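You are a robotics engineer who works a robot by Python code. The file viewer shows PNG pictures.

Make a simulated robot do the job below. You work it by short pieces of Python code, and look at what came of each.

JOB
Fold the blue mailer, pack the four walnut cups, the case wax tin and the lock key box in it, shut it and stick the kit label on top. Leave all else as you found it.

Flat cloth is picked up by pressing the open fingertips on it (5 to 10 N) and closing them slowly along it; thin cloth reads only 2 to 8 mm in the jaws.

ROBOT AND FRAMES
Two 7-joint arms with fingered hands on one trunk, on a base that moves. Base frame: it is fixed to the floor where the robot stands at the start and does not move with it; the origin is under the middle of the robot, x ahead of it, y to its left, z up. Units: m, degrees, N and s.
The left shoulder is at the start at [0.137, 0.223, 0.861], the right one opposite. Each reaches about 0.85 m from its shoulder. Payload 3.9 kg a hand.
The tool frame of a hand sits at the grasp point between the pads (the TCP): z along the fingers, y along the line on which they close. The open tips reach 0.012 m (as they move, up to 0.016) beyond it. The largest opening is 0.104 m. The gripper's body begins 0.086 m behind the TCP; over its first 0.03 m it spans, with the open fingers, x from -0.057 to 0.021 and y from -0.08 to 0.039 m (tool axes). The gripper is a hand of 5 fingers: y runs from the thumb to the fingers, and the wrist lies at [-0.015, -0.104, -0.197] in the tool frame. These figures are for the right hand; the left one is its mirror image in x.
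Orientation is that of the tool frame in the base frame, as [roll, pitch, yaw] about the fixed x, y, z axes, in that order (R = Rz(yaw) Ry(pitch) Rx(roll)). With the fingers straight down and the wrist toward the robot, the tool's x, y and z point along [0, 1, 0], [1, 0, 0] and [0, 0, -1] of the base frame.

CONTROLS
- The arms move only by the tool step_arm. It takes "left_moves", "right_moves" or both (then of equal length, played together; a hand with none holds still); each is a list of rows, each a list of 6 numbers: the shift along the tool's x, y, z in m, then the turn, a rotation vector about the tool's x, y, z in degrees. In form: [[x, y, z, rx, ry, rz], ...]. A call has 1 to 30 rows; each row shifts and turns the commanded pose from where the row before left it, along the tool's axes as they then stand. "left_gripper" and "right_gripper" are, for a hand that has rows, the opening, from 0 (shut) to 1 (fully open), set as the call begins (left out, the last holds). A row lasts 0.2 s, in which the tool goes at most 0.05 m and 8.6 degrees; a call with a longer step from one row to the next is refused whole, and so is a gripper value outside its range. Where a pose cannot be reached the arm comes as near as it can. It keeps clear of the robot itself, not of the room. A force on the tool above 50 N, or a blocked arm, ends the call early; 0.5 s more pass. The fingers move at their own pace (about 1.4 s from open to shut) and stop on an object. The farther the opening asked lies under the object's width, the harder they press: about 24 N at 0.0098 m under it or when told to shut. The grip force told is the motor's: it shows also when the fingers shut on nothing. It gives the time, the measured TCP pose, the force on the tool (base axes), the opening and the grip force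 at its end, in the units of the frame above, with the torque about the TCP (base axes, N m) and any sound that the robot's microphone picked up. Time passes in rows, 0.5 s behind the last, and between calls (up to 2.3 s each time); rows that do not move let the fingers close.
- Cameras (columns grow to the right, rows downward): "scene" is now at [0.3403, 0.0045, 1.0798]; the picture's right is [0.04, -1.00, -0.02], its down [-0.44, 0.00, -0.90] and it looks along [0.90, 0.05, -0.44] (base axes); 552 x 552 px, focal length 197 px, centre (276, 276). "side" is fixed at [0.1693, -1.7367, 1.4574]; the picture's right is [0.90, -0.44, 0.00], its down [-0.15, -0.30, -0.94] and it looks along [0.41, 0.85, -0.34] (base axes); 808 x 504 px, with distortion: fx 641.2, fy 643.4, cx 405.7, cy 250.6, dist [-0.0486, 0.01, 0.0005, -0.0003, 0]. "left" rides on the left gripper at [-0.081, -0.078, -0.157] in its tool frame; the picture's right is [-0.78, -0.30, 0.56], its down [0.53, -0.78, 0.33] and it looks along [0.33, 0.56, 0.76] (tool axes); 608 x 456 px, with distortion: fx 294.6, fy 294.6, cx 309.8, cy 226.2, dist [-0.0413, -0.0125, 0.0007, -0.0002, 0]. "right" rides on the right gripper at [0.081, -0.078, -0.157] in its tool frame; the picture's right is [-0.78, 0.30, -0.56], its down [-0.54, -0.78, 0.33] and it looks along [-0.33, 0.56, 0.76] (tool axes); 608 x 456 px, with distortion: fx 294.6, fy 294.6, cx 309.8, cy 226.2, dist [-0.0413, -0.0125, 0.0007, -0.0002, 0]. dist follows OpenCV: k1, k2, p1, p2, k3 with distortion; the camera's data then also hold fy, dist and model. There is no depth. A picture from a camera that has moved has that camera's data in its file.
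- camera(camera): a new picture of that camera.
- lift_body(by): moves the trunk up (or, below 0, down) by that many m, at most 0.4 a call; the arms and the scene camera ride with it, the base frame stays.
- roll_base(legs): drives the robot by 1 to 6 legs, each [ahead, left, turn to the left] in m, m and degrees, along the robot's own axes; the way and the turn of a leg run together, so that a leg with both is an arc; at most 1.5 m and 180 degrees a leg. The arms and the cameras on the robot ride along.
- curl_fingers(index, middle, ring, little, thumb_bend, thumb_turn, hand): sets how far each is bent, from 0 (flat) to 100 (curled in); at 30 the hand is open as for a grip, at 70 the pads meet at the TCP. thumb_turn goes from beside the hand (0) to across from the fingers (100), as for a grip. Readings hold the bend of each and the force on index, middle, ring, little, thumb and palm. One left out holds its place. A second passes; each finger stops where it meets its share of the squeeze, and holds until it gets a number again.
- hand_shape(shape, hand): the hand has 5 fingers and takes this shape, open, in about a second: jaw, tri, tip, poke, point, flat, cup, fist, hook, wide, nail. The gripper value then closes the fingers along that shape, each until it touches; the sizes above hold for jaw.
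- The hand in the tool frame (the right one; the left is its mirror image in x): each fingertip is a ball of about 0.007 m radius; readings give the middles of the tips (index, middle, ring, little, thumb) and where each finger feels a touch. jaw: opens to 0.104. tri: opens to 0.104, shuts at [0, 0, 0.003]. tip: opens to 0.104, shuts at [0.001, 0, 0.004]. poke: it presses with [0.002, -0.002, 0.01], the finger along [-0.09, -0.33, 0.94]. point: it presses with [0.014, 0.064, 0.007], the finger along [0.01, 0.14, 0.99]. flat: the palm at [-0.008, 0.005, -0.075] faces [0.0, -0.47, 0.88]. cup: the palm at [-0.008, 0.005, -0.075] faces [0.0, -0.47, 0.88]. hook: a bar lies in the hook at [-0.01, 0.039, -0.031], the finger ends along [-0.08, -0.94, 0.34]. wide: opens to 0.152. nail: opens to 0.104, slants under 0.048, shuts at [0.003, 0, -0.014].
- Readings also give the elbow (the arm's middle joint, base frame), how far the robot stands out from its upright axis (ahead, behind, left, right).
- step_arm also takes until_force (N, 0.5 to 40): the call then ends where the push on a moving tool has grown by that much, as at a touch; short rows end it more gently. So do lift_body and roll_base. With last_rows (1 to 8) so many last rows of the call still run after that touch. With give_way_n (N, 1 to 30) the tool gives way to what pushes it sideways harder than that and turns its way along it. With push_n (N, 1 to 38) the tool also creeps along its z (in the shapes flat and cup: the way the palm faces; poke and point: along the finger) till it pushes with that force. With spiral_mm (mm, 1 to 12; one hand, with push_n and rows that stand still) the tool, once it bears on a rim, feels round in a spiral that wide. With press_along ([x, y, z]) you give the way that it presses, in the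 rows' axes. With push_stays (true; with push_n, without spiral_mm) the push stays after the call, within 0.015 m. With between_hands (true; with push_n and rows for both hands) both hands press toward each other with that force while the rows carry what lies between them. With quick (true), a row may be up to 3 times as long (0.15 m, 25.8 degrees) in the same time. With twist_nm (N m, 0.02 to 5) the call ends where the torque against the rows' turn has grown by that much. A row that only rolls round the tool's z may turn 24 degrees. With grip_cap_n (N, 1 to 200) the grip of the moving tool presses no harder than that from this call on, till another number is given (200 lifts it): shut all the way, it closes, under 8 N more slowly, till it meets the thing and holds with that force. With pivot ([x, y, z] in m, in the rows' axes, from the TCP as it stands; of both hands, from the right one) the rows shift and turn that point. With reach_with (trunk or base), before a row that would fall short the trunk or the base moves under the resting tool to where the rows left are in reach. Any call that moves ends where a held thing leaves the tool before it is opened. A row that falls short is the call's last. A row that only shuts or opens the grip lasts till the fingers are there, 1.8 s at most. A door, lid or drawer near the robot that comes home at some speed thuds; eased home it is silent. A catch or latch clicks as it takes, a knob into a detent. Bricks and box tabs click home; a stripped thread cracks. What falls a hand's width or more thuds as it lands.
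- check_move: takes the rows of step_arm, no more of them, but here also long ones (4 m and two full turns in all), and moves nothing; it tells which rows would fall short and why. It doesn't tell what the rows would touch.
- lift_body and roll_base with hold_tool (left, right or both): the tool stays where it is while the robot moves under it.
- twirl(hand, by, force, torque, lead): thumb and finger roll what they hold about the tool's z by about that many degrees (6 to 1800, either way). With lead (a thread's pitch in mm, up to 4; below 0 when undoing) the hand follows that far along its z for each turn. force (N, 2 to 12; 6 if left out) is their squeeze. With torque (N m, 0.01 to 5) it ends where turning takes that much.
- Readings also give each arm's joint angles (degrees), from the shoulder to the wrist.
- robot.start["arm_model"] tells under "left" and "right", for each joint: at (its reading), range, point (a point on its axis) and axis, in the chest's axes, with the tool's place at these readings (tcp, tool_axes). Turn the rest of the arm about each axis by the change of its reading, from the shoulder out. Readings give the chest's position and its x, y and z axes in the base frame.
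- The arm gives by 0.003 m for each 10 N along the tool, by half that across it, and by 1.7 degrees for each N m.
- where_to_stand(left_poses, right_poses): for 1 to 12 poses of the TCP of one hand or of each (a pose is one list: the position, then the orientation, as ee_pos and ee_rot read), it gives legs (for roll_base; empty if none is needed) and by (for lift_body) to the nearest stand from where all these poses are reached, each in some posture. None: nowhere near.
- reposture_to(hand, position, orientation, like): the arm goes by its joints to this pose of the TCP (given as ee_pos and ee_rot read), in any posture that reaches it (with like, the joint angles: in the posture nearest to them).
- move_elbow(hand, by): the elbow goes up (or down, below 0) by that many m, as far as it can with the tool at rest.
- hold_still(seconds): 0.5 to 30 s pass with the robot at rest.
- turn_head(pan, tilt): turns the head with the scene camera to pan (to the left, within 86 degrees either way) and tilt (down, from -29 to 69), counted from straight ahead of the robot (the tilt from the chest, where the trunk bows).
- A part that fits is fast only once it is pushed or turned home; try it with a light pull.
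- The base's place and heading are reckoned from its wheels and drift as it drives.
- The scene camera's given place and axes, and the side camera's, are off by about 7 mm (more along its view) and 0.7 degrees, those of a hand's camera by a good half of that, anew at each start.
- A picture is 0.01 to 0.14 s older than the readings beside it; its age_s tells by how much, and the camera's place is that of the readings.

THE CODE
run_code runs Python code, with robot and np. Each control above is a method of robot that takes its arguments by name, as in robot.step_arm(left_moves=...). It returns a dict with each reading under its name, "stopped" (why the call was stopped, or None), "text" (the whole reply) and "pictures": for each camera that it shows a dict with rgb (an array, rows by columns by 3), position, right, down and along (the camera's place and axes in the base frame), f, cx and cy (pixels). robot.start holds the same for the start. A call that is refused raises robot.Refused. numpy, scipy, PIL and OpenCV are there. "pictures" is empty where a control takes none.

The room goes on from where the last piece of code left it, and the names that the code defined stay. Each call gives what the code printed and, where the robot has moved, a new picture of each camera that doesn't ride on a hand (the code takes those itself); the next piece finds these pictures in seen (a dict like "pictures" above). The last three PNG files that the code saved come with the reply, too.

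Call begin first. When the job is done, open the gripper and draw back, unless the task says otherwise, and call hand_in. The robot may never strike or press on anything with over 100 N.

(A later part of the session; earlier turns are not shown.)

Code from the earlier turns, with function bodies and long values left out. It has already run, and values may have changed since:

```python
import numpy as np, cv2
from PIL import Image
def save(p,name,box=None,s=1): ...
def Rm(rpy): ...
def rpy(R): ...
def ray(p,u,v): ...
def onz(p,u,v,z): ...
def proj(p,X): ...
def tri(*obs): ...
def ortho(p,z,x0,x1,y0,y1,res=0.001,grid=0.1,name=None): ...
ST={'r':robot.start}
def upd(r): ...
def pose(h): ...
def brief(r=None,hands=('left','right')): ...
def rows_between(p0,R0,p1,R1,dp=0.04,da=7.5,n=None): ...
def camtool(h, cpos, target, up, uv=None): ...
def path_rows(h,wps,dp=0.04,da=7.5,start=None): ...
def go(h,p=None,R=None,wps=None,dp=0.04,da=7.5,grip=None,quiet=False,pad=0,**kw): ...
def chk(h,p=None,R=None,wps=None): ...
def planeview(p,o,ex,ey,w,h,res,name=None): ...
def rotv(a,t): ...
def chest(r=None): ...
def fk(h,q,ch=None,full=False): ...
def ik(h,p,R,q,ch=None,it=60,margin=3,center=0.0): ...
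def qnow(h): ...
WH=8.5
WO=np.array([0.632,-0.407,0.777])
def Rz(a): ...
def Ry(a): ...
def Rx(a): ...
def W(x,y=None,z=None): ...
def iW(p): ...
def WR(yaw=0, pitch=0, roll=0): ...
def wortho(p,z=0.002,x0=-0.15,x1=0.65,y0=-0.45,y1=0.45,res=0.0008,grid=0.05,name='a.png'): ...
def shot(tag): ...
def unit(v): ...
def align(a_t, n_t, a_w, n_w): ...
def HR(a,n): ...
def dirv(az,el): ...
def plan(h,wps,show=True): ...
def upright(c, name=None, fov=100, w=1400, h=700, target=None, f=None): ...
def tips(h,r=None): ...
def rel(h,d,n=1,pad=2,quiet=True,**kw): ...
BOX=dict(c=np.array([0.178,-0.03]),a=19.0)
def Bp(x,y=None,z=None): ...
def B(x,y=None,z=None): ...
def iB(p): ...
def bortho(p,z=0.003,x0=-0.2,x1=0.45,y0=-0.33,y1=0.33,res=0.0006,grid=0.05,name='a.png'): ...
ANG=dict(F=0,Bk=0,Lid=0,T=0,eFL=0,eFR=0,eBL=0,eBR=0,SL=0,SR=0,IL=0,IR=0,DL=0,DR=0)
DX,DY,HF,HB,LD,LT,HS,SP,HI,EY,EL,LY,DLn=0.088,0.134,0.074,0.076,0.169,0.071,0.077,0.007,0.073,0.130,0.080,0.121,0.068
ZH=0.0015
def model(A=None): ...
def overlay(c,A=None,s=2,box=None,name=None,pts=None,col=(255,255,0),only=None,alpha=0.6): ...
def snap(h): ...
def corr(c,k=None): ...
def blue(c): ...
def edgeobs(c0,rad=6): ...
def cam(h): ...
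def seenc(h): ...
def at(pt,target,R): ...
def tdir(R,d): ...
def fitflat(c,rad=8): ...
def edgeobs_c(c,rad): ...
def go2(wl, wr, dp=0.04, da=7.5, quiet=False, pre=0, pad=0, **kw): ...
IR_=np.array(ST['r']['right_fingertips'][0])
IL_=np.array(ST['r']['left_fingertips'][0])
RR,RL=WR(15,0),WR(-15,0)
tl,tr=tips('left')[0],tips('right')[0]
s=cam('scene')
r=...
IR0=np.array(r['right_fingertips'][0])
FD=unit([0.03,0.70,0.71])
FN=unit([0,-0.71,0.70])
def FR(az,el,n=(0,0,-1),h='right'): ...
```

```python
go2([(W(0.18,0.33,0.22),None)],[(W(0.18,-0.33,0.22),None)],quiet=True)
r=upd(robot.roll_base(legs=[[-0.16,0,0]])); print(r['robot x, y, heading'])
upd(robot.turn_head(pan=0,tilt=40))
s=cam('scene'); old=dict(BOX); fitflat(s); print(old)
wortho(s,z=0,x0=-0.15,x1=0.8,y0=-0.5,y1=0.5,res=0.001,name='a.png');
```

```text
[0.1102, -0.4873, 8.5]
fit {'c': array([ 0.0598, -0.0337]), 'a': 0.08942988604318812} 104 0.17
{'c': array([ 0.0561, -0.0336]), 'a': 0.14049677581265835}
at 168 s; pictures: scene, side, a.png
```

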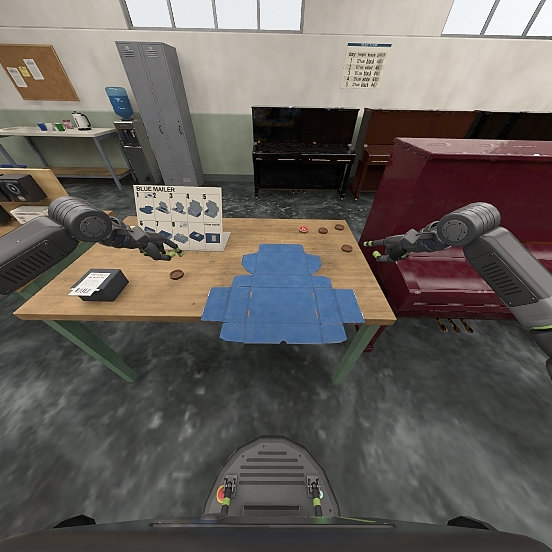

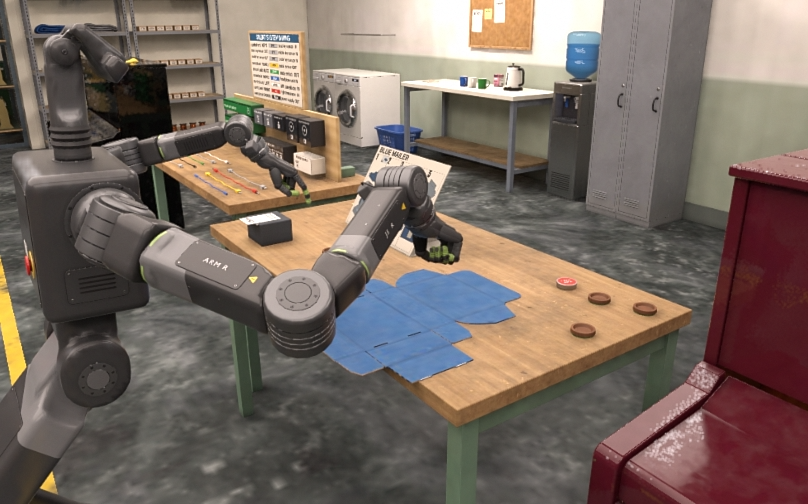

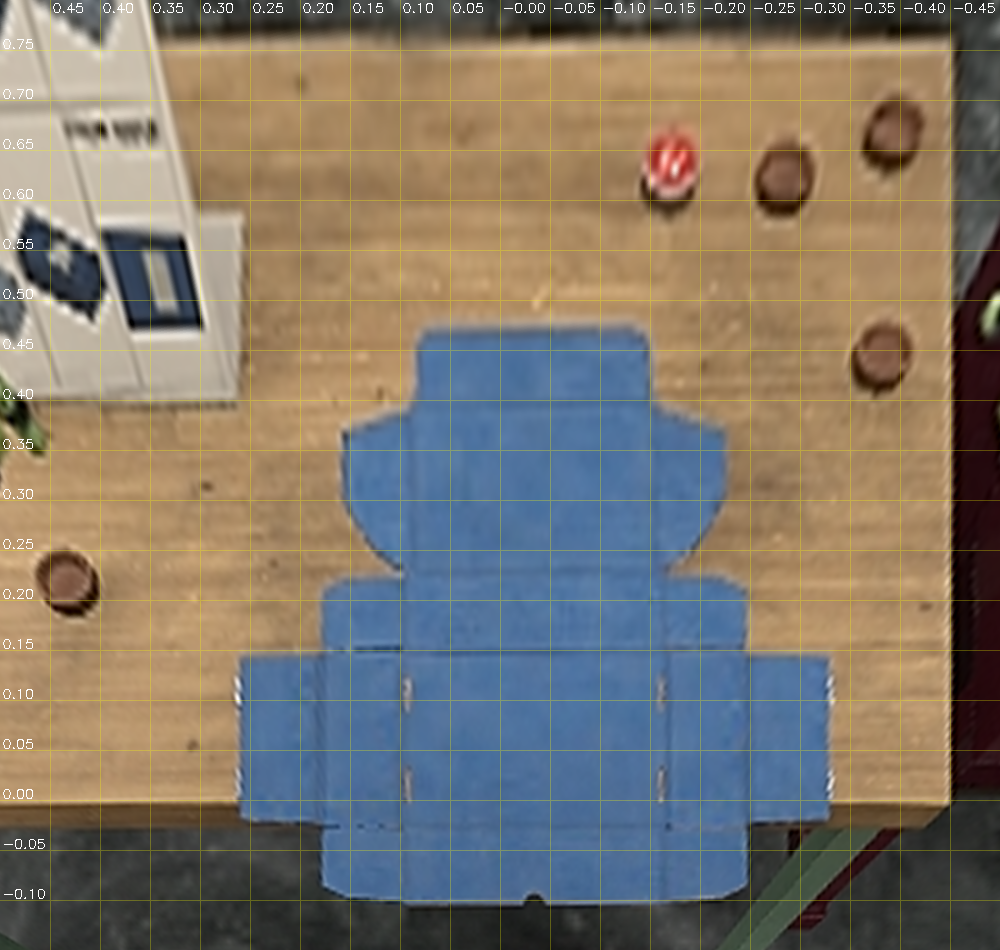

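```python
WO[:2]+= (Rz(WH)@[0.003,0,0])[:2]; BOX['c']=BOX['c']-[0.003,0]
upd(robot.hand_shape(shape='jaw',hand='left'))
def hold(h,pb,R,n=12,z0=0.03,via=True,pt=(0,0,0),grip=None):
    w=[(at(pt,Bp(pb[0],pb[1],0.16),R),R)] if via else []
    go(h,wps=w+[(at(pt,Bp(pb[0],pb[1],z0),R),R)],quiet=True,grip=grip)
    r=go(h,at(pt,Bp(pb[0],pb[1],-0.005),R),R,dp=0.003,until_force=2.5,quiet=True)
    if not r['stopped']: print('no touch')
    r=upd(robot.step_arm(**{h+'_moves':[[0.0]*6]*5},push_n=n,push_stays=True,press_along=tdir(pose(h)[1],(0,0,-1)))); brief(r,(h,)); print(tips(h).round(4).tolist())
hold('left',(0.015,0.02),WR(-70,1),12,grip=1.0)
R=FR(25,-25); wps=[(at(IR0,Bp(-0.12,-0.20,0.12),R),R),(at(IR0,Bp(-0.20,-0.08,0.04),R),R),(at(IR0,Bp(-0.20,-0.07,-0.025),R),R),(at(IR0,Bp(-0.147,-0.05,-0.025),R),R)]
plan('right',wps); chk('right',wps=wps)
```

```text
t=177.0 stopped=None
 L p=[0.7101, -0.4106, 0.7926] rot=[177.9, -0.2, 28.5] F=[-2.1, 1.8, 11.8] w=0.1039 gf=0.1 ff=[0.0, 8.5, 0.1, 0.0, 4.1, 0.0]
  left joints allow a turn about the tool's z of: [20.0, -130.0]
[[0.0872, -0.0718, 0.0117], [0.1044, -0.0667, 0.0094], [0.1211, -0.062, 0.014], [0.1335, -0.0525, 0.0333], [0.0531, 0.0407, 0.0092]]
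 q [  5.  82. -35. 128.   8. -24.  63.] err 0.000 elbow [-0.488 -0.548  0.321] wrist [-0.281 -0.357  0.209]
 q [ -6.  56. -44. 133. -19. -42.  59.] err 0.000 elbow [-0.523 -0.488  0.181] wrist [-0.361 -0.237  0.129]
 q [ -9.  48. -45. 121. -27. -35.  61.] err 0.000 elbow [-0.538 -0.459  0.148] wrist [-0.361 -0.227  0.064]
 q [  3.  43. -49. 115. -18. -37.  56.] err 0.000 elbow [-0.492 -0.439  0.129] wrist [-0.308 -0.207  0.064]
every row is in reach
right fingertips at the last pose, as now bent (base frame): [[0.558, -0.503, 0.756], [0.477, -0.58, 0.749], [0.481, -0.595, 0.753], [0.487, -0.605, 0.757], [0.501, -0.527, 0.742]]
at 177 s; pictures: scene, side
```

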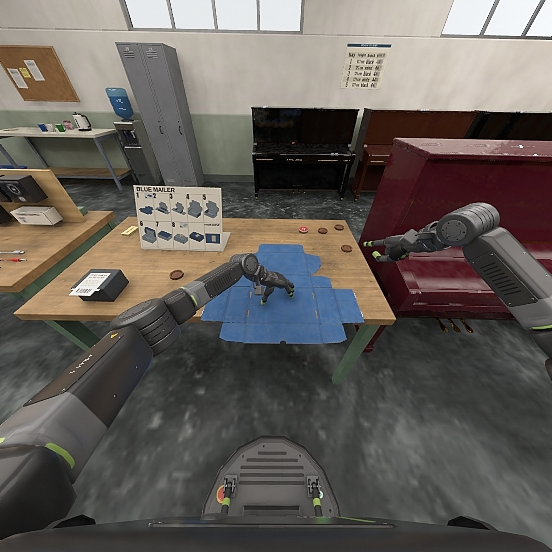

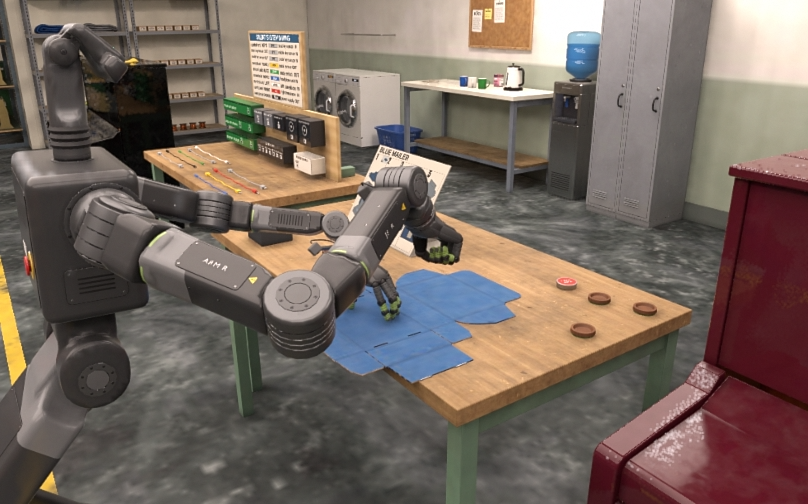

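```python
go('right',wps=wps)
def arcF(th,y=-0.05,rho=0.058,off=0.0095):
    t=np.radians(th); return Bp(-DX-rho*np.cos(t)-off*np.sin(t),y,ZH+rho*np.sin(t)-off*np.cos(t))
def mf(h): 
    r=ST['r']; return (np.array(r.get(h+'_mean force',r[h+'_wrist_force']))@Rz(WH)).round(2)
prev=-10
for th in (10,25,45):
    r=go('right',wps=[(at(IR0,arcF(t),R),R) for t in np.linspace(prev,th,5)[1:]],pad=3,quiet=True); prev=th
    print(th,r['stopped'],mf('right'),r['right_finger forces'],r.get('right_touch'),mf('left'))
c=cam('left'); overlay(c,dict(F=45),s=2,name='a.png')
c=cam('right'); overlay(c,dict(F=45),s=2,name='b.png');
```

```text
t=180.5 stopped=None
 R p=[0.4913, -0.5581, 0.6964] rot=[159.7, 1.0, 122.0] F=[0.1, 0.6, 0.8] w=0.0492 gf=0.1 ff=[0.0, 0.0, 0.1, 0.0, 0.0, 0.1]
  right joints allow a turn about the tool's z of: [90.0, -90.0]
10 None [-0.9  -0.49 -2.98] [2.7, 0.0, 0.0, 0.1, 0.0, 0.0] [[0.0104, 0.0825, -0.0478], None, None, None, None] [-1.4   1.52 11.66]
25 None [-0.7  -0.15 -3.93] [4.0, 0.0, 0.0, 0.0, 0.0, 0.0] [[0.0072, 0.0872, -0.0423], None, None, None, None] [-0.01  1.32 12.19]
45 None [-2.22 -0.65 -4.79] [5.2, 0.0, 0.0, 0.1, 0.1, 0.0] [[0.0038, 0.1004, -0.0321], None, None, None, None] [ 1.92 -1.34 12.97]
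at 189 s; pictures: scene, side, a.png, b.png
```

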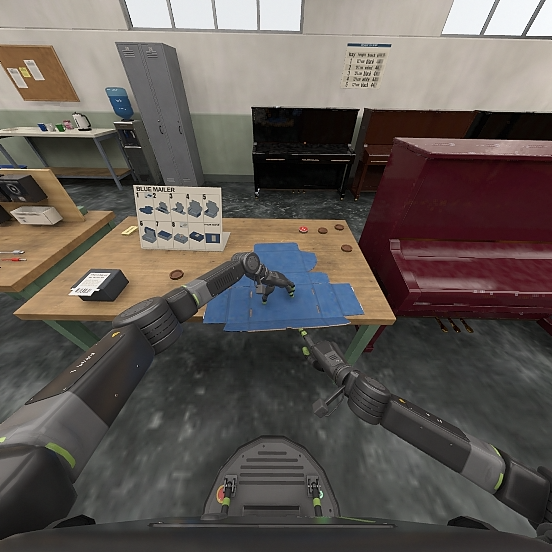

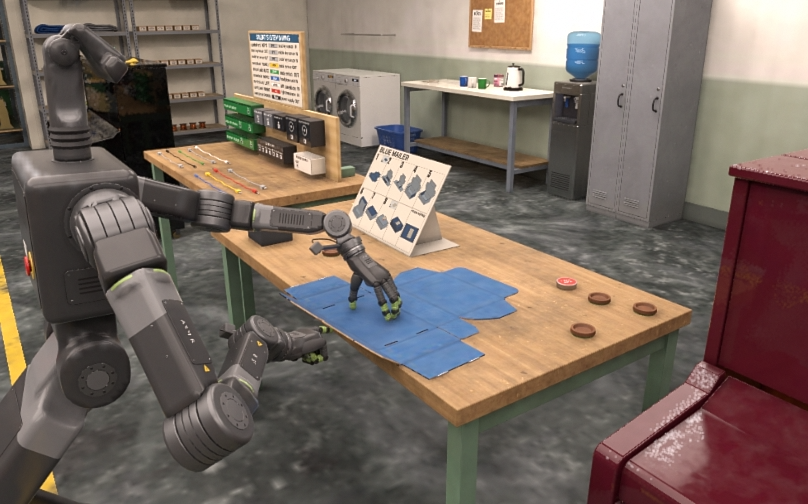

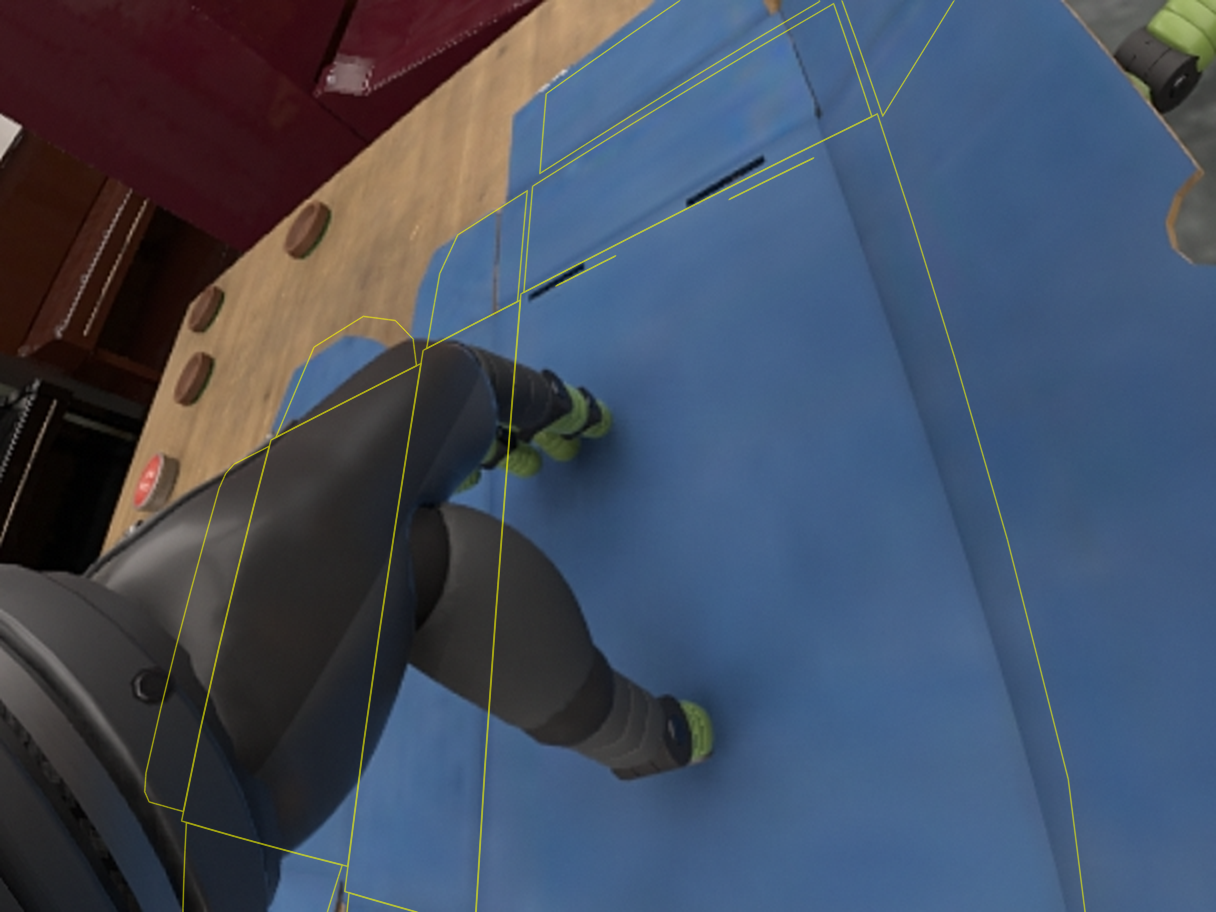

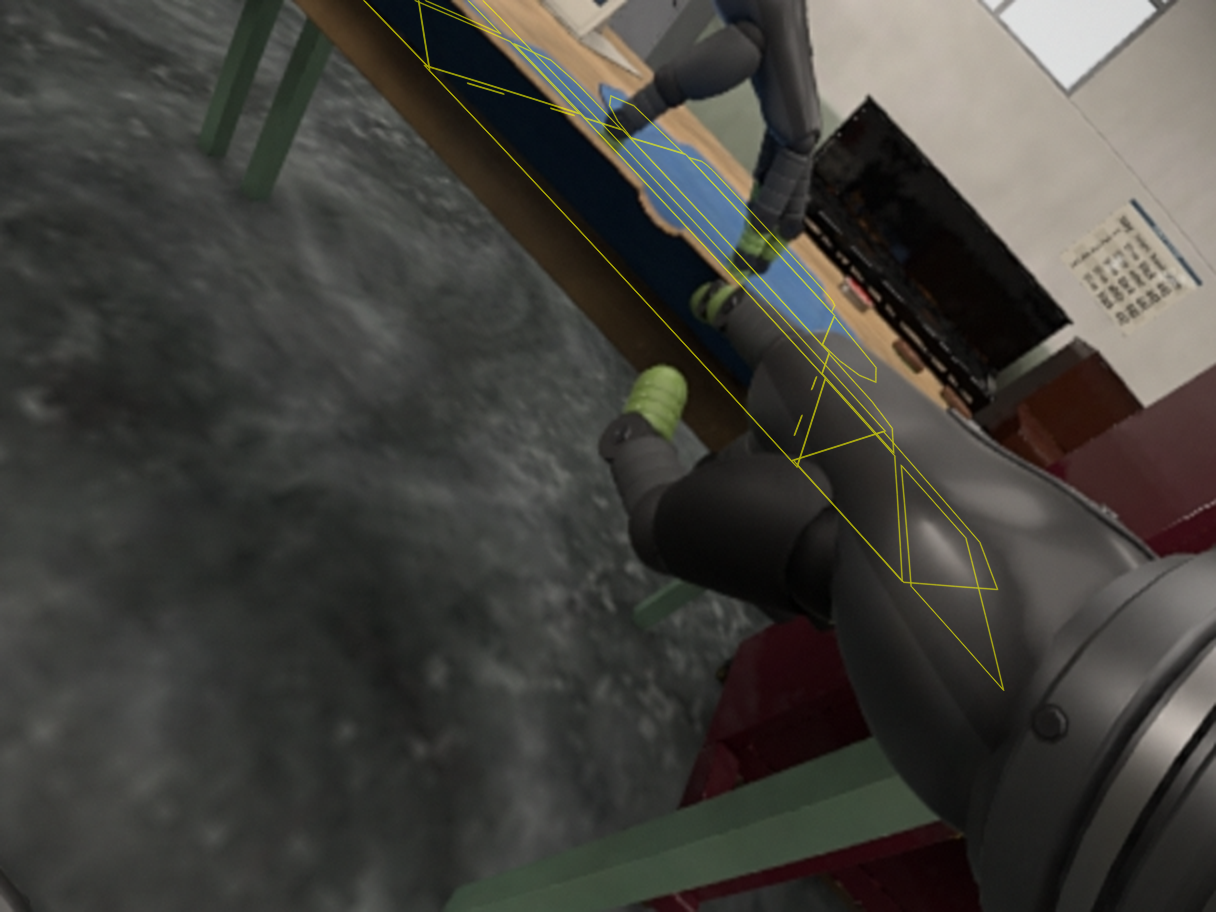

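```python
print(tips('left').round(4).tolist(), ST['r']['left_finger forces'])
go('right',wps=[(at(IR0,Bp(-0.15,-0.05,0.01),R),R),(at(IR0,Bp(-0.17,-0.05,-0.03),R),R),(at(IR0,Bp(-0.21,-0.08,-0.03),R),R)],dp=0.015,pad=2)
print(tips('left').round(4).tolist(), ST['r']['left_finger forces'])
s=cam('scene'); fitflat(s)
overlay(s,s=4,box=(160,200,420,400),name='a.png')
c=cam('left'); overlay(c,s=2,name='b.png')
c=cam('right'); overlay(c,s=2,name='c.png');
```

```text
[[0.0868, -0.0724, 0.0136], [0.1031, -0.0666, 0.0127], [0.1207, -0.0627, 0.0158], [0.1332, -0.0536, 0.0352], [0.0554, 0.0368, 0.0137]] [0.1, 2.7, 0.0, 0.0, 9.0, 0.0]
t=194.2 stopped=None
 R p=[0.4381, -0.596, 0.6925] rot=[159.2, 0.5, 121.7] F=[0.1, 0.3, 0.0] w=0.0474 gf=0.0 ff=[0.0, 0.0, 0.0, 0.0, 0.0, 0.0]
  right joints allow a turn about the tool's z of: [80.0, -90.0]
[[0.0873, -0.0727, 0.0119], [0.1046, -0.0679, 0.0106], [0.1212, -0.0629, 0.0143], [0.1336, -0.0537, 0.0337], [0.0533, 0.0358, 0.0104]] [0.0, 4.4, 0.0, 0.0, 7.1, 0.0]
fit {'c': array([ 0.0668, -0.0397]), 'a': 5.100885637476462} 83 0.27
at 197 s; pictures: scene, side, a.png, b.png, c.png
```

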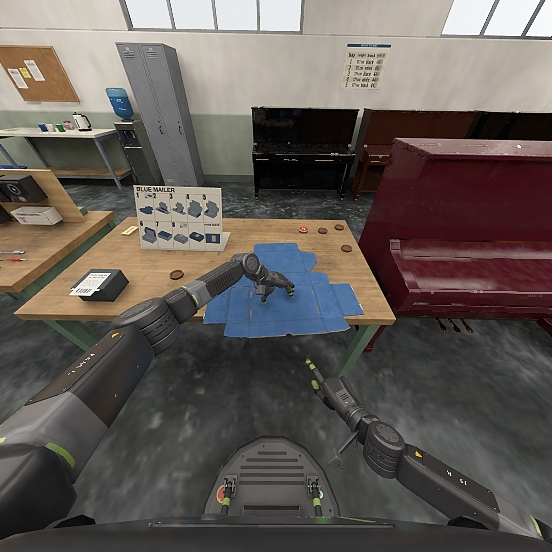

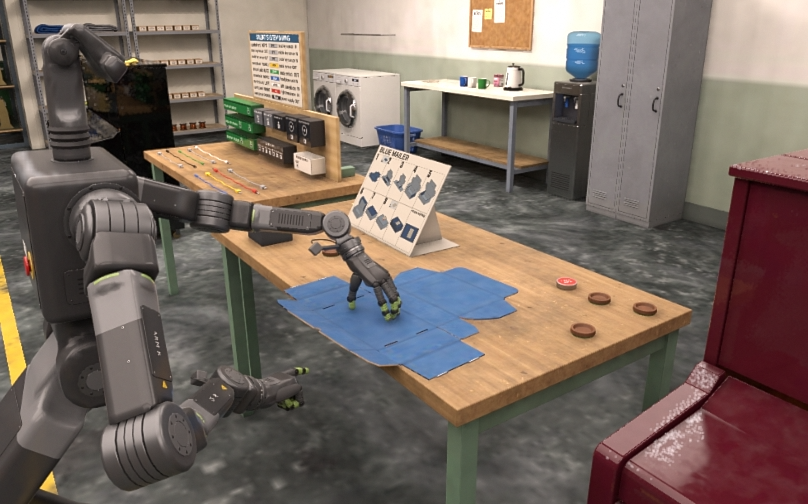

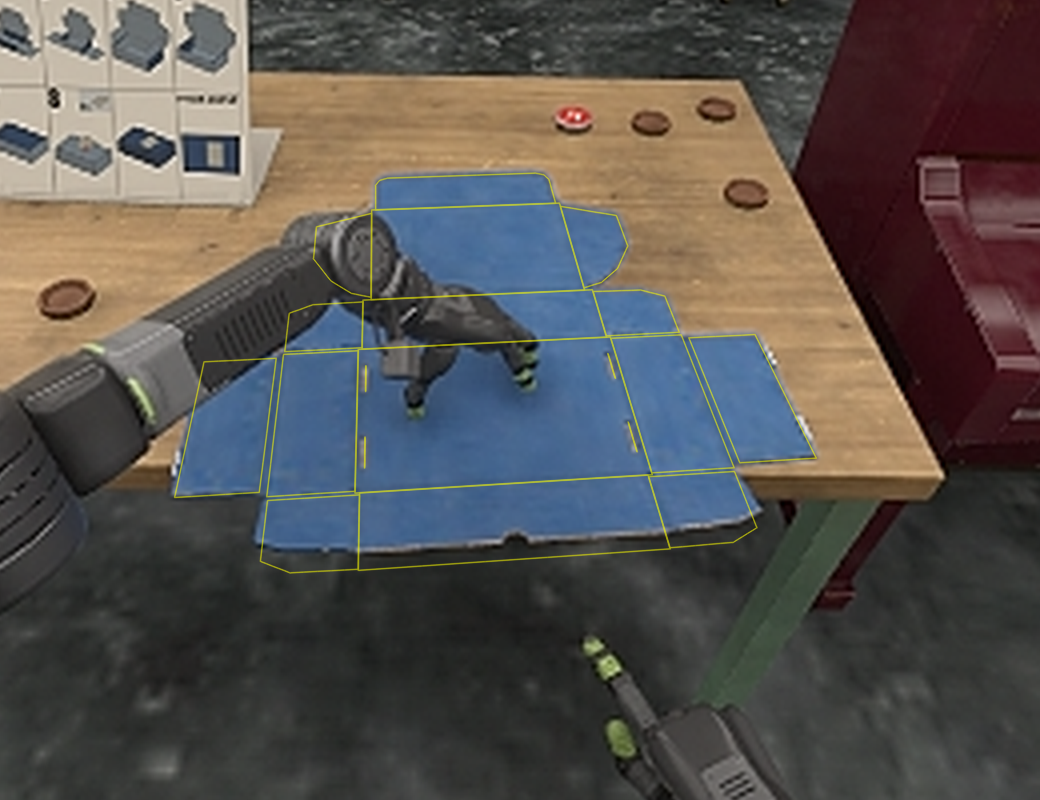

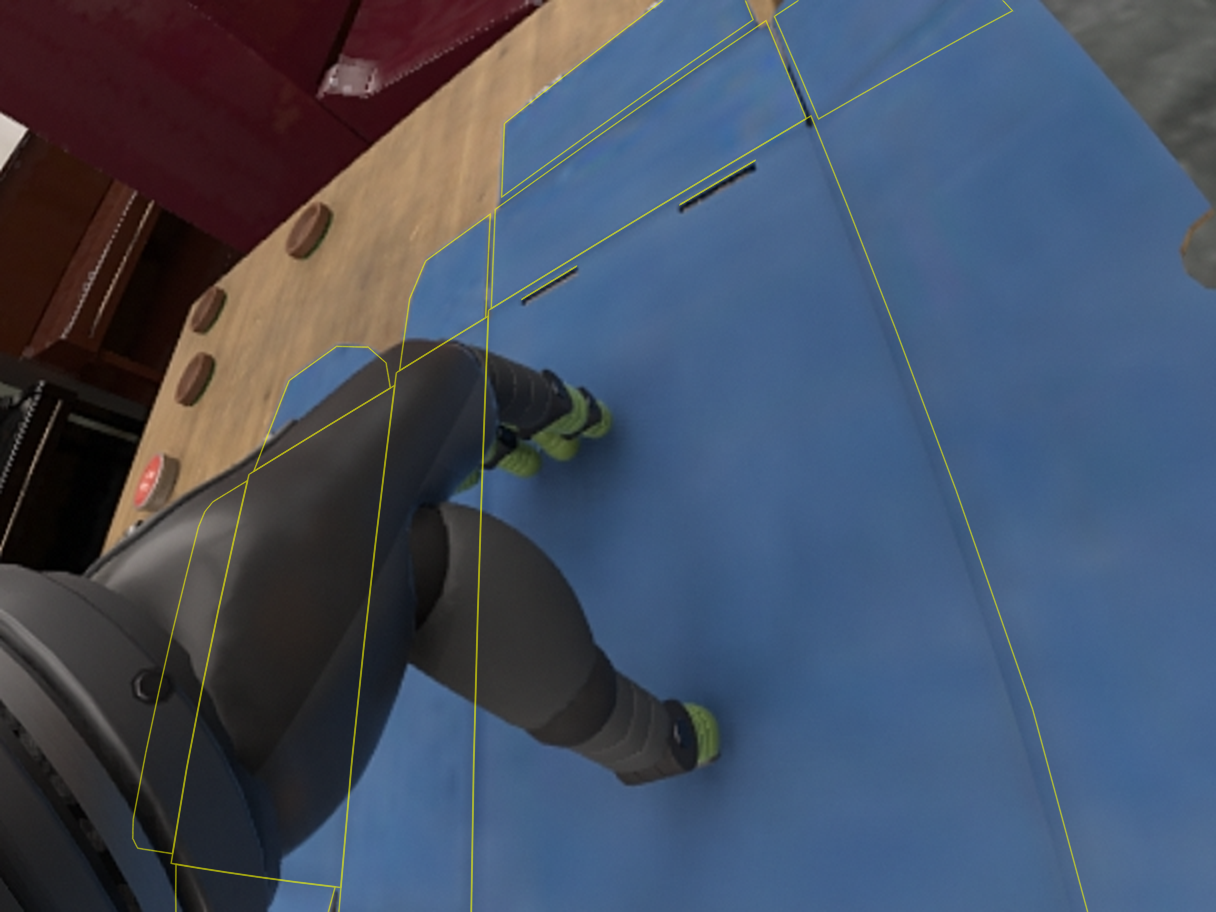

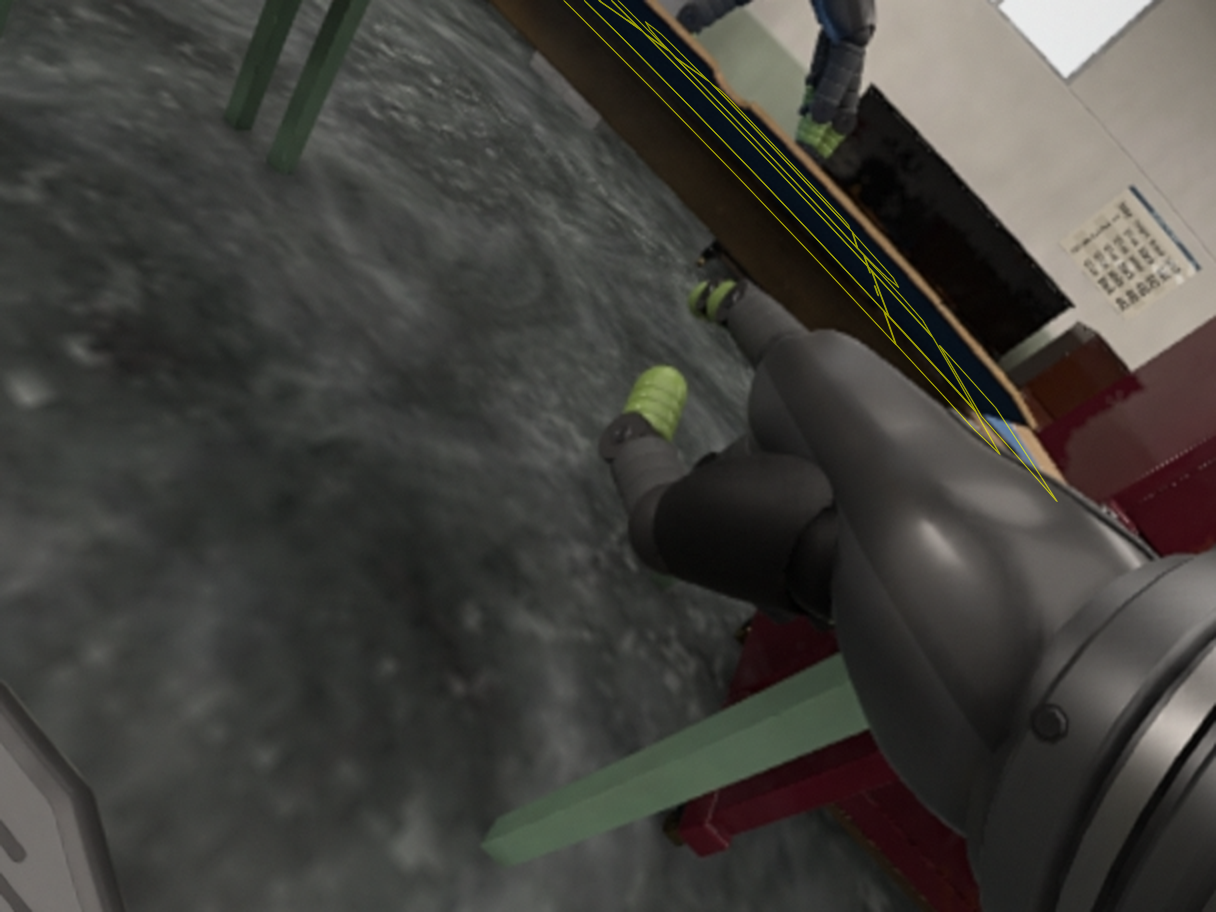

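```python
rel('left',(0,0,0.03),n=3,pad=0)
def BR_(yaw=0,pitch=0,roll=0): return WR(yaw+BOX['a'],pitch,roll)
hold('left',(-0.025,0.0),BR_(-83,0.5),22,via=False)
s=cam('scene'); ANG['F']=15
overlay(s,s=4,box=(160,200,420,400),name='a.png');
```

```text
t=204.7 stopped=None
 L p=[0.685, -0.4427, 0.7921] rot=[178.2, -0.6, 20.8] F=[-1.5, 2.0, 20.6] w=0.1023 gf=0.2 ff=[0.1, 14.4, 0.0, 0.0, 6.3, 0.1]
  left joints allow a turn about the tool's z of: [20.0, -140.0]
[[0.0499, -0.1011, 0.0108], [0.0673, -0.0977, 0.0104], [0.0848, -0.096, 0.0134], [0.0983, -0.0883, 0.0328], [0.0316, 0.0155, 0.0087]]
at 205 s; pictures: scene, side, a.png
```

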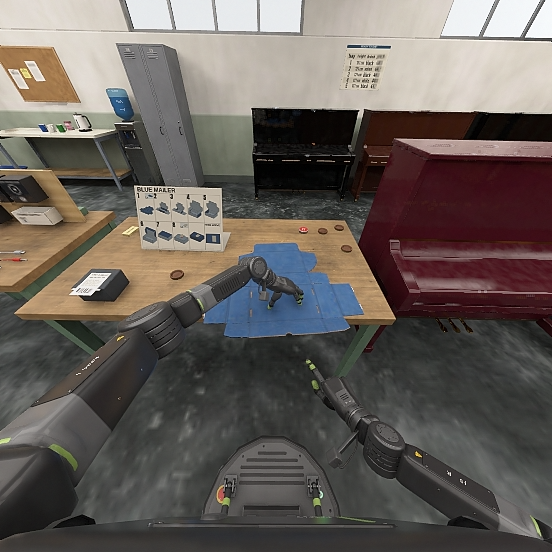

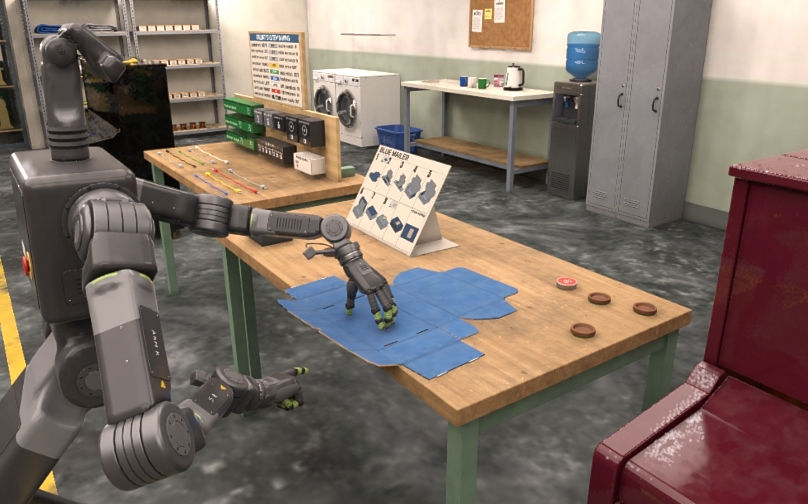

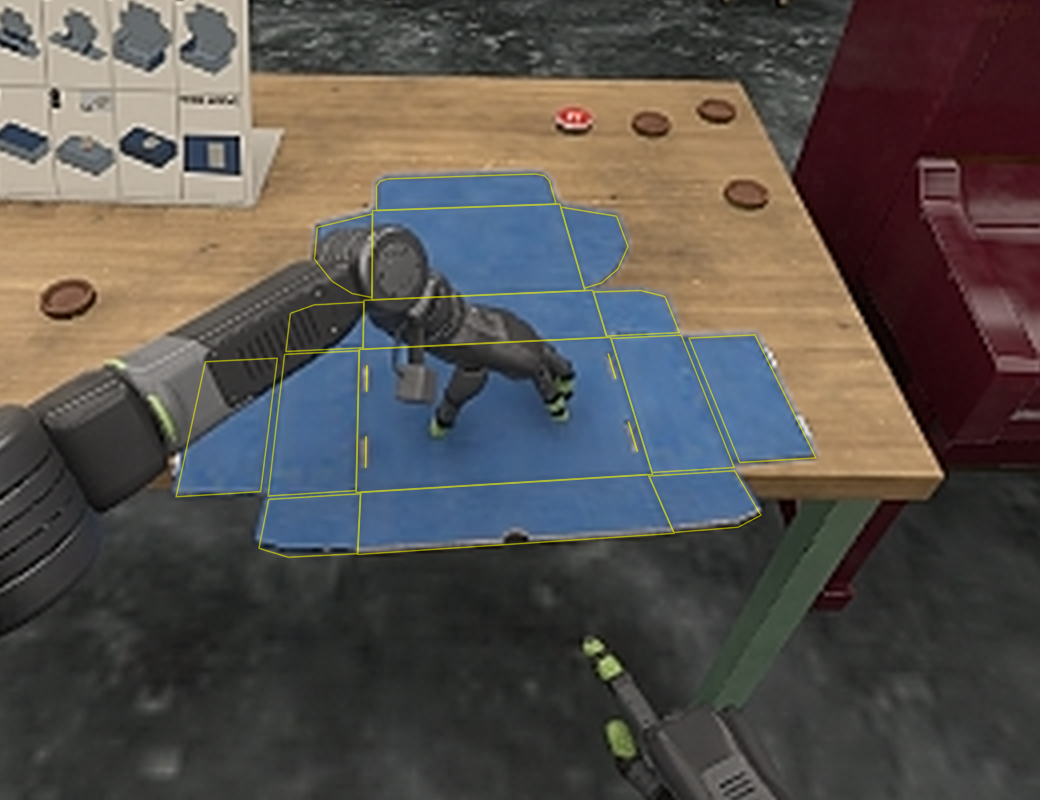

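```python
R=FR(25,-25)
go('right',wps=[(at(IR0,Bp(-0.19,-0.04,-0.015),R),R),(at(IR0,arcF(0,-0.025,0.06),R),R)],dp=0.02,quiet=True)
prev=0
for th in (30,50,70,90):
    r=go('right',wps=[(at(IR0,arcF(t,-0.025,0.06),R),R) for t in np.linspace(prev,th,5)[1:]],pad=3,quiet=True); prev=th
    print(th,r['stopped'],mf('right'),r['right_finger forces'][0],r.get('right_touch'),mf('left'),iB(W(tips('right')[0])))
c=cam('left'); i1=overlay(c,dict(F=90),s=1.2)
r=go('right',wps=[(at(IR0,arcF(t,-0.025,0.06),R),R) for t in (80,70,60,50,40)],pad=3,quiet=True)
c=cam('left'); i2=overlay(c,dict(F=70),s=1.2); Image.fromarray(np.hstack([i1,i2])).save('a.png')
overlay(cam('scene'),dict(F=70),s=4,box=(160,200,420,400),name='b.png');
```

```text
30 None [-0.37  0.01 -1.58] 2.6 [[0.0099, 0.1008, -0.0321], None, None, None, None] [-3.35  5.36 22.88] [-0.1456 -0.0262  0.0202]
50 None [-3.36  0.38 -3.91] 4.6 [[0.0055, 0.1027, -0.0239], None, None, None, None] [-1.19  3.52 21.86] [-0.1336 -0.0251  0.0352]
70 None [-3.97 -0.25 -2.73] 3.0 [[0.0167, 0.0991, -0.0183], None, None, None, None] [ 0.44  1.21 21.24] [-0.1229 -0.0227  0.0524]
90 None [-4.48  0.74 -0.87] 4.5 [[0.0037, 0.1007, -0.0234], None, None, None, None] [ 1.51 -0.84 22.57] [-0.0982 -0.0282  0.0538]
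at 220 s; pictures: scene, side, a.png, b.png
```

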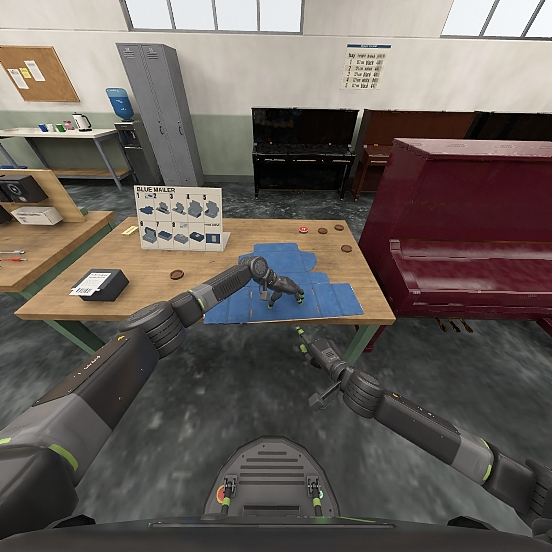

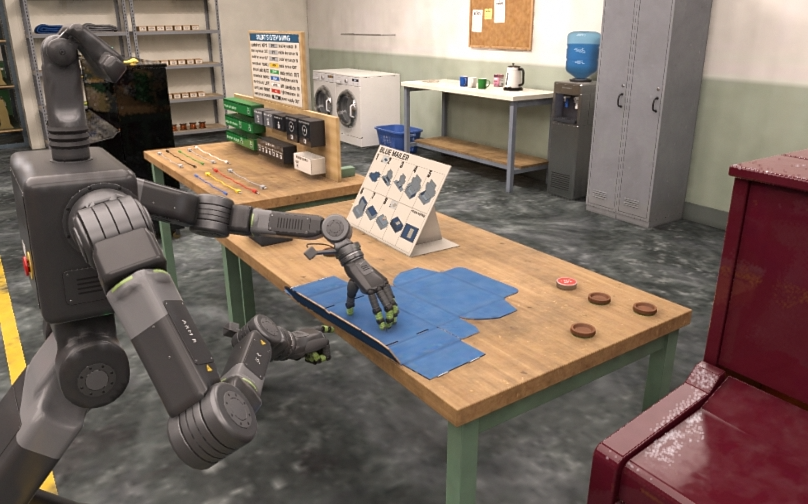

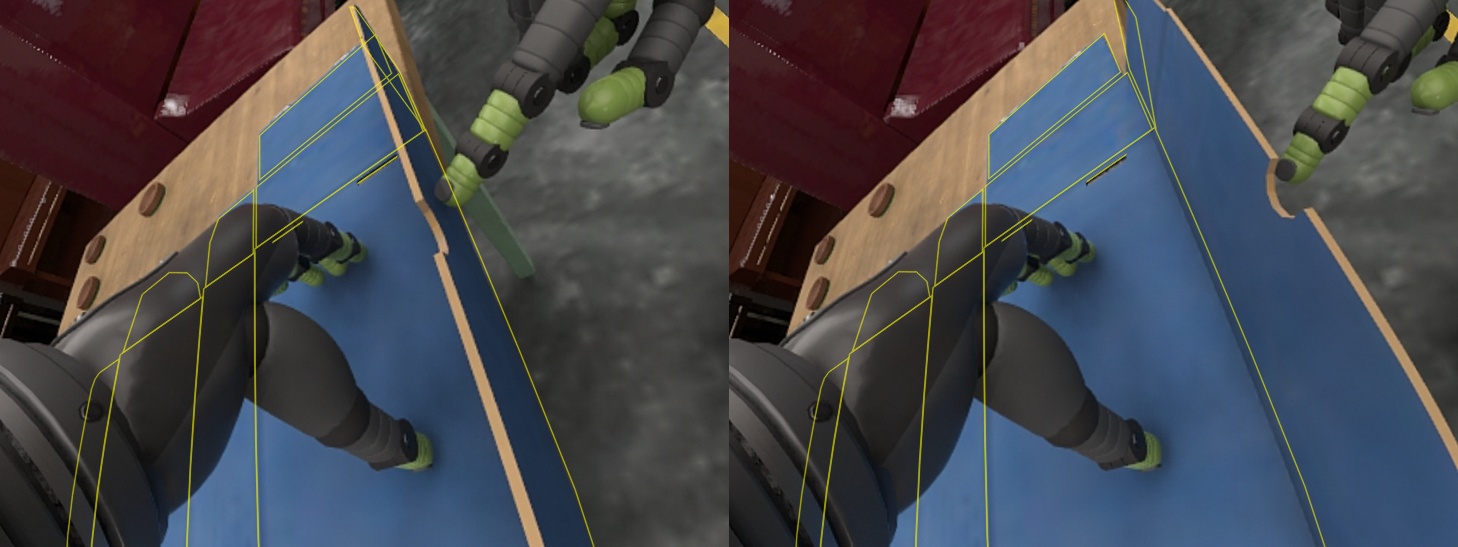

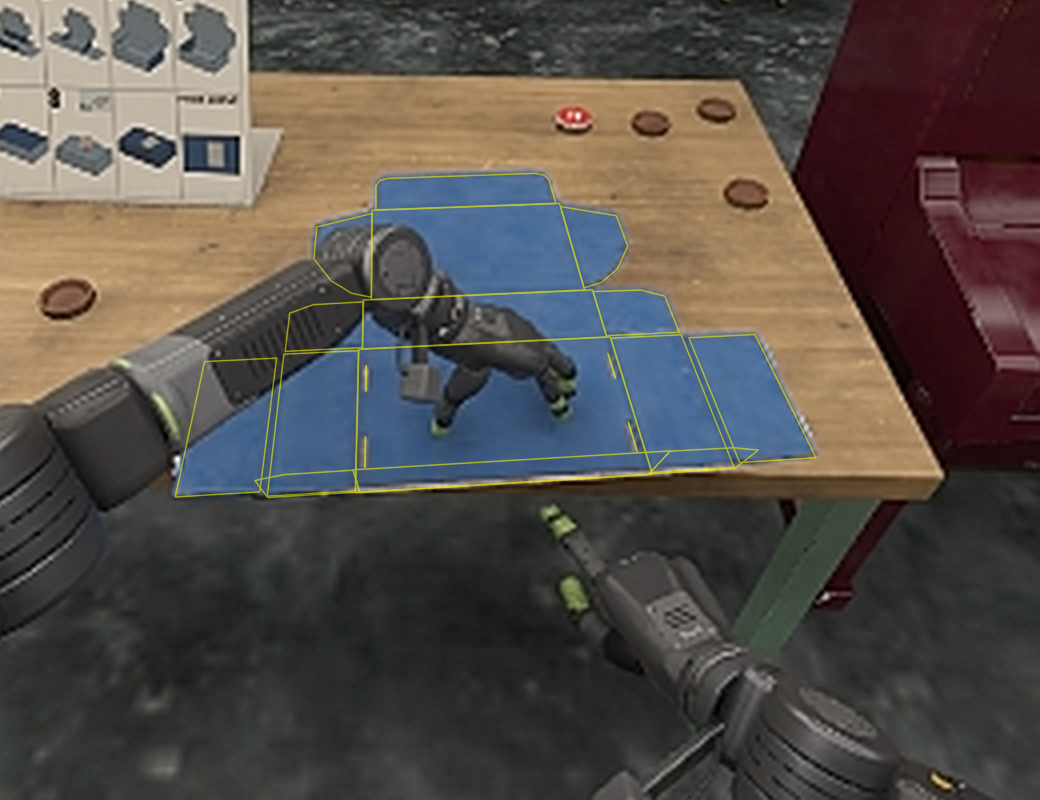

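```python
def cyl(c,u,v,o,ax,rad,e0,e1):
    # angles (from e0 toward e1) at which the pixel's ray meets the cylinder round a hinge (box frame)
    p,d=ray(c,u,v); p=iB(p)-np.array(o); d=d@Rz(WH+BOX['a']); ax=np.array(ax,float)
    p2=p-ax*(p@ax); d2=d-ax*(d@ax); a=d2@d2;b=2*p2@d2;cc=p2@p2-rad**2; D=b*b-4*a*cc
    if D<0: return None
    out=[]
    for t in ((-b-np.sqrt(D))/2/a,(-b+np.sqrt(D))/2/a):
        X=p+t*d; out.append((round(float(np.degrees(np.arctan2(X@e1,X@e0))),1),round(float(X@ax),3)))
    return out
def angF(c,u,v): return cyl(c,u,v,(-DX,0,ZH),(0,1,0),HF,np.array([-1,0,0]),np.array([0,0,1]))
print(angF(c,442.5,116.7),angF(c,559,302))
go('right',at(IR0,Bp(-0.18,-0.025,0.0),R),R,quiet=True,pad=2)
c1=cam('left'); upd(robot.hold_still(seconds=10)); c2=cam('left')
def edge_pts(c,rows):
    a=c['rgb'].astype(float); out=[]
    for v in rows:
        m=(a[v,:,0]-a[v,:,2]>35)&(np.arange(608)>330); idx=np.where(m)[0]
        out.append((idx.mean() if len(idx) else np.nan,v))
    return out
for cc in (c,c1,c2): print([ (round(u,1),angF(cc,u,v)[0]) for u,v in edge_pts(cc,(220,260,300))])
Image.fromarray(np.hstack([c1['rgb'],c2['rgb']])).save('a.png')
```

```text
[(57.2, -0.02), (-41.6, -0.118)] [(57.8, 0.057), (-42.8, 0.044)]
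[(np.float64(514.0), (56.5, 0.031)), (np.float64(539.0), (56.6, 0.045)), (np.float64(563.5), (56.6, 0.057))]
[(np.float64(513.0), (56.9, 0.031)), (np.float64(539.0), (56.8, 0.045)), (np.float64(563.5), (56.7, 0.057))]
[(np.float64(514.0), (56.8, 0.032)), (np.float64(539.0), (56.9, 0.046)), (np.float64(563.5), (56.9, 0.058))]
at 234 s; pictures: scene, side, a.png
```

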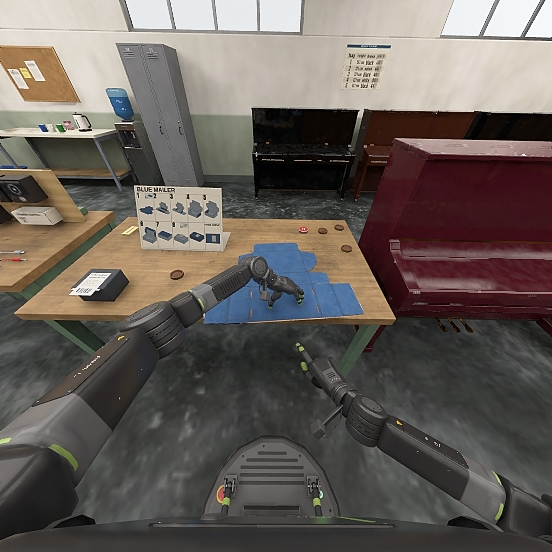

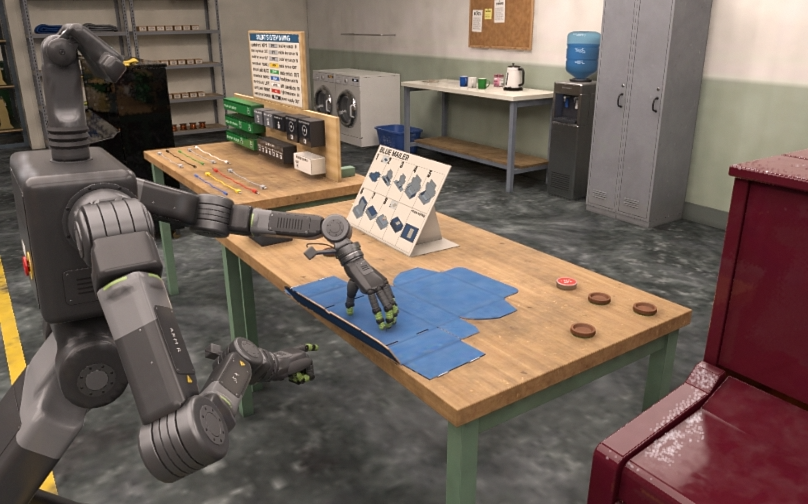

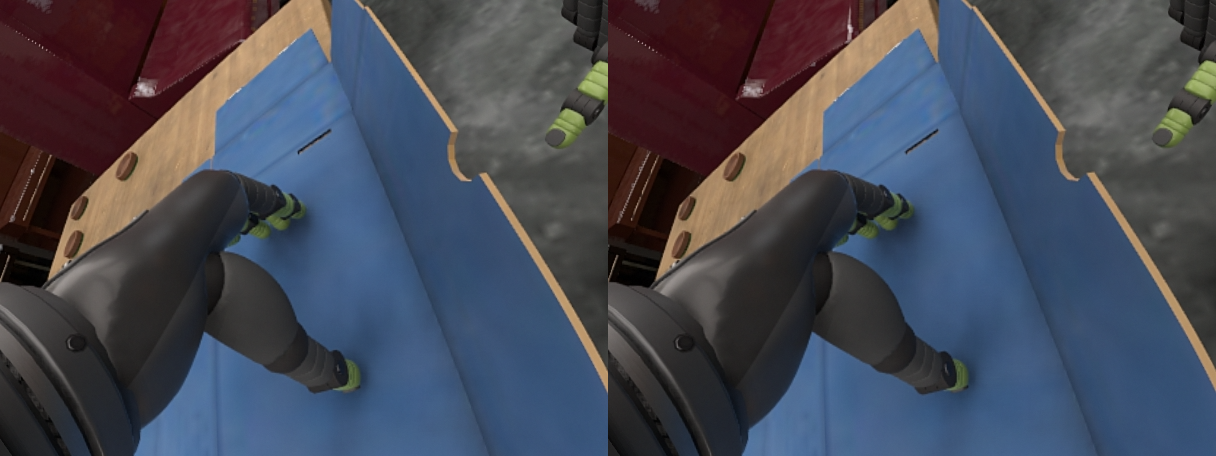

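```python
rel('left',(0,0,0.03),n=3,pad=0)
hold('left',(0.012,0.0),BR_(-83,0.5),22,via=False)
def bendF(peak,start=40,y=-0.03,rho=0.06,dwell=3):
    R=FR(25,-30)
    go('right',wps=[(at(IR0,arcF(start-12,y,rho),R),R)],quiet=True)
    r=go('right',wps=[(at(IR0,arcF(t,y,rho),R),R) for t in np.linspace(start,peak,int((peak-start)/5)+1)],pad=dwell,quiet=True)
    print(peak,r['stopped'],mf('right'),r['right_finger forces'],mf('left'),iB(W(tips('right')[0])))
    c1=cam('left')
    r=go('right',wps=[(at(IR0,arcF(t,y,rho),R),R) for t in np.linspace(peak-8,start,8)],pad=3,quiet=True)
    return c1,cam('left')
c1,c2=bendF(120,50)
Image.fromarray(np.hstack([overlay(c1,s=1.2,only=['base']),overlay(c2,s=1.2,only=['base'])])).save('a.png')
for cc in (c1,c2): print([ (round(u,1),angF(cc,u,v)) for u,v in edge_pts(cc,(220,300)) if not np.isnan(u)])
```

```text
t=241.4 stopped=None
 L p=[0.7198, -0.4344, 0.7917] rot=[178.0, -0.7, 20.5] F=[-3.6, 1.5, 22.9] w=0.1030 gf=0.1 ff=[0.1, 16.1, 0.1, 0.1, 5.6, 0.1]
  left joints allow a turn about the tool's z of: [0.0, -120.0]
[[0.0853, -0.0981, 0.0106], [0.1015, -0.0948, 0.0094], [0.1202, -0.0931, 0.0133], [0.1336, -0.0855, 0.0327], [0.0674, 0.0203, 0.008]]
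120 None [-3.2   0.51  1.6 ] [3.3, 0.0, 0.0, 0.1, 0.0, 0.1] [-0.8  -0.04 20.75] [-0.0674 -0.0307  0.0582]
[(np.float64(366.0), [(120.9, 0.01), (-154.9, -0.049)]), (np.float64(393.5), [(120.8, 0.043), (-154.7, 0.016)])]
[(np.float64(570.0), [(79.5, 0.043), (-50.4, 0.001)])]
at 249 s; pictures: scene, side, a.png
```

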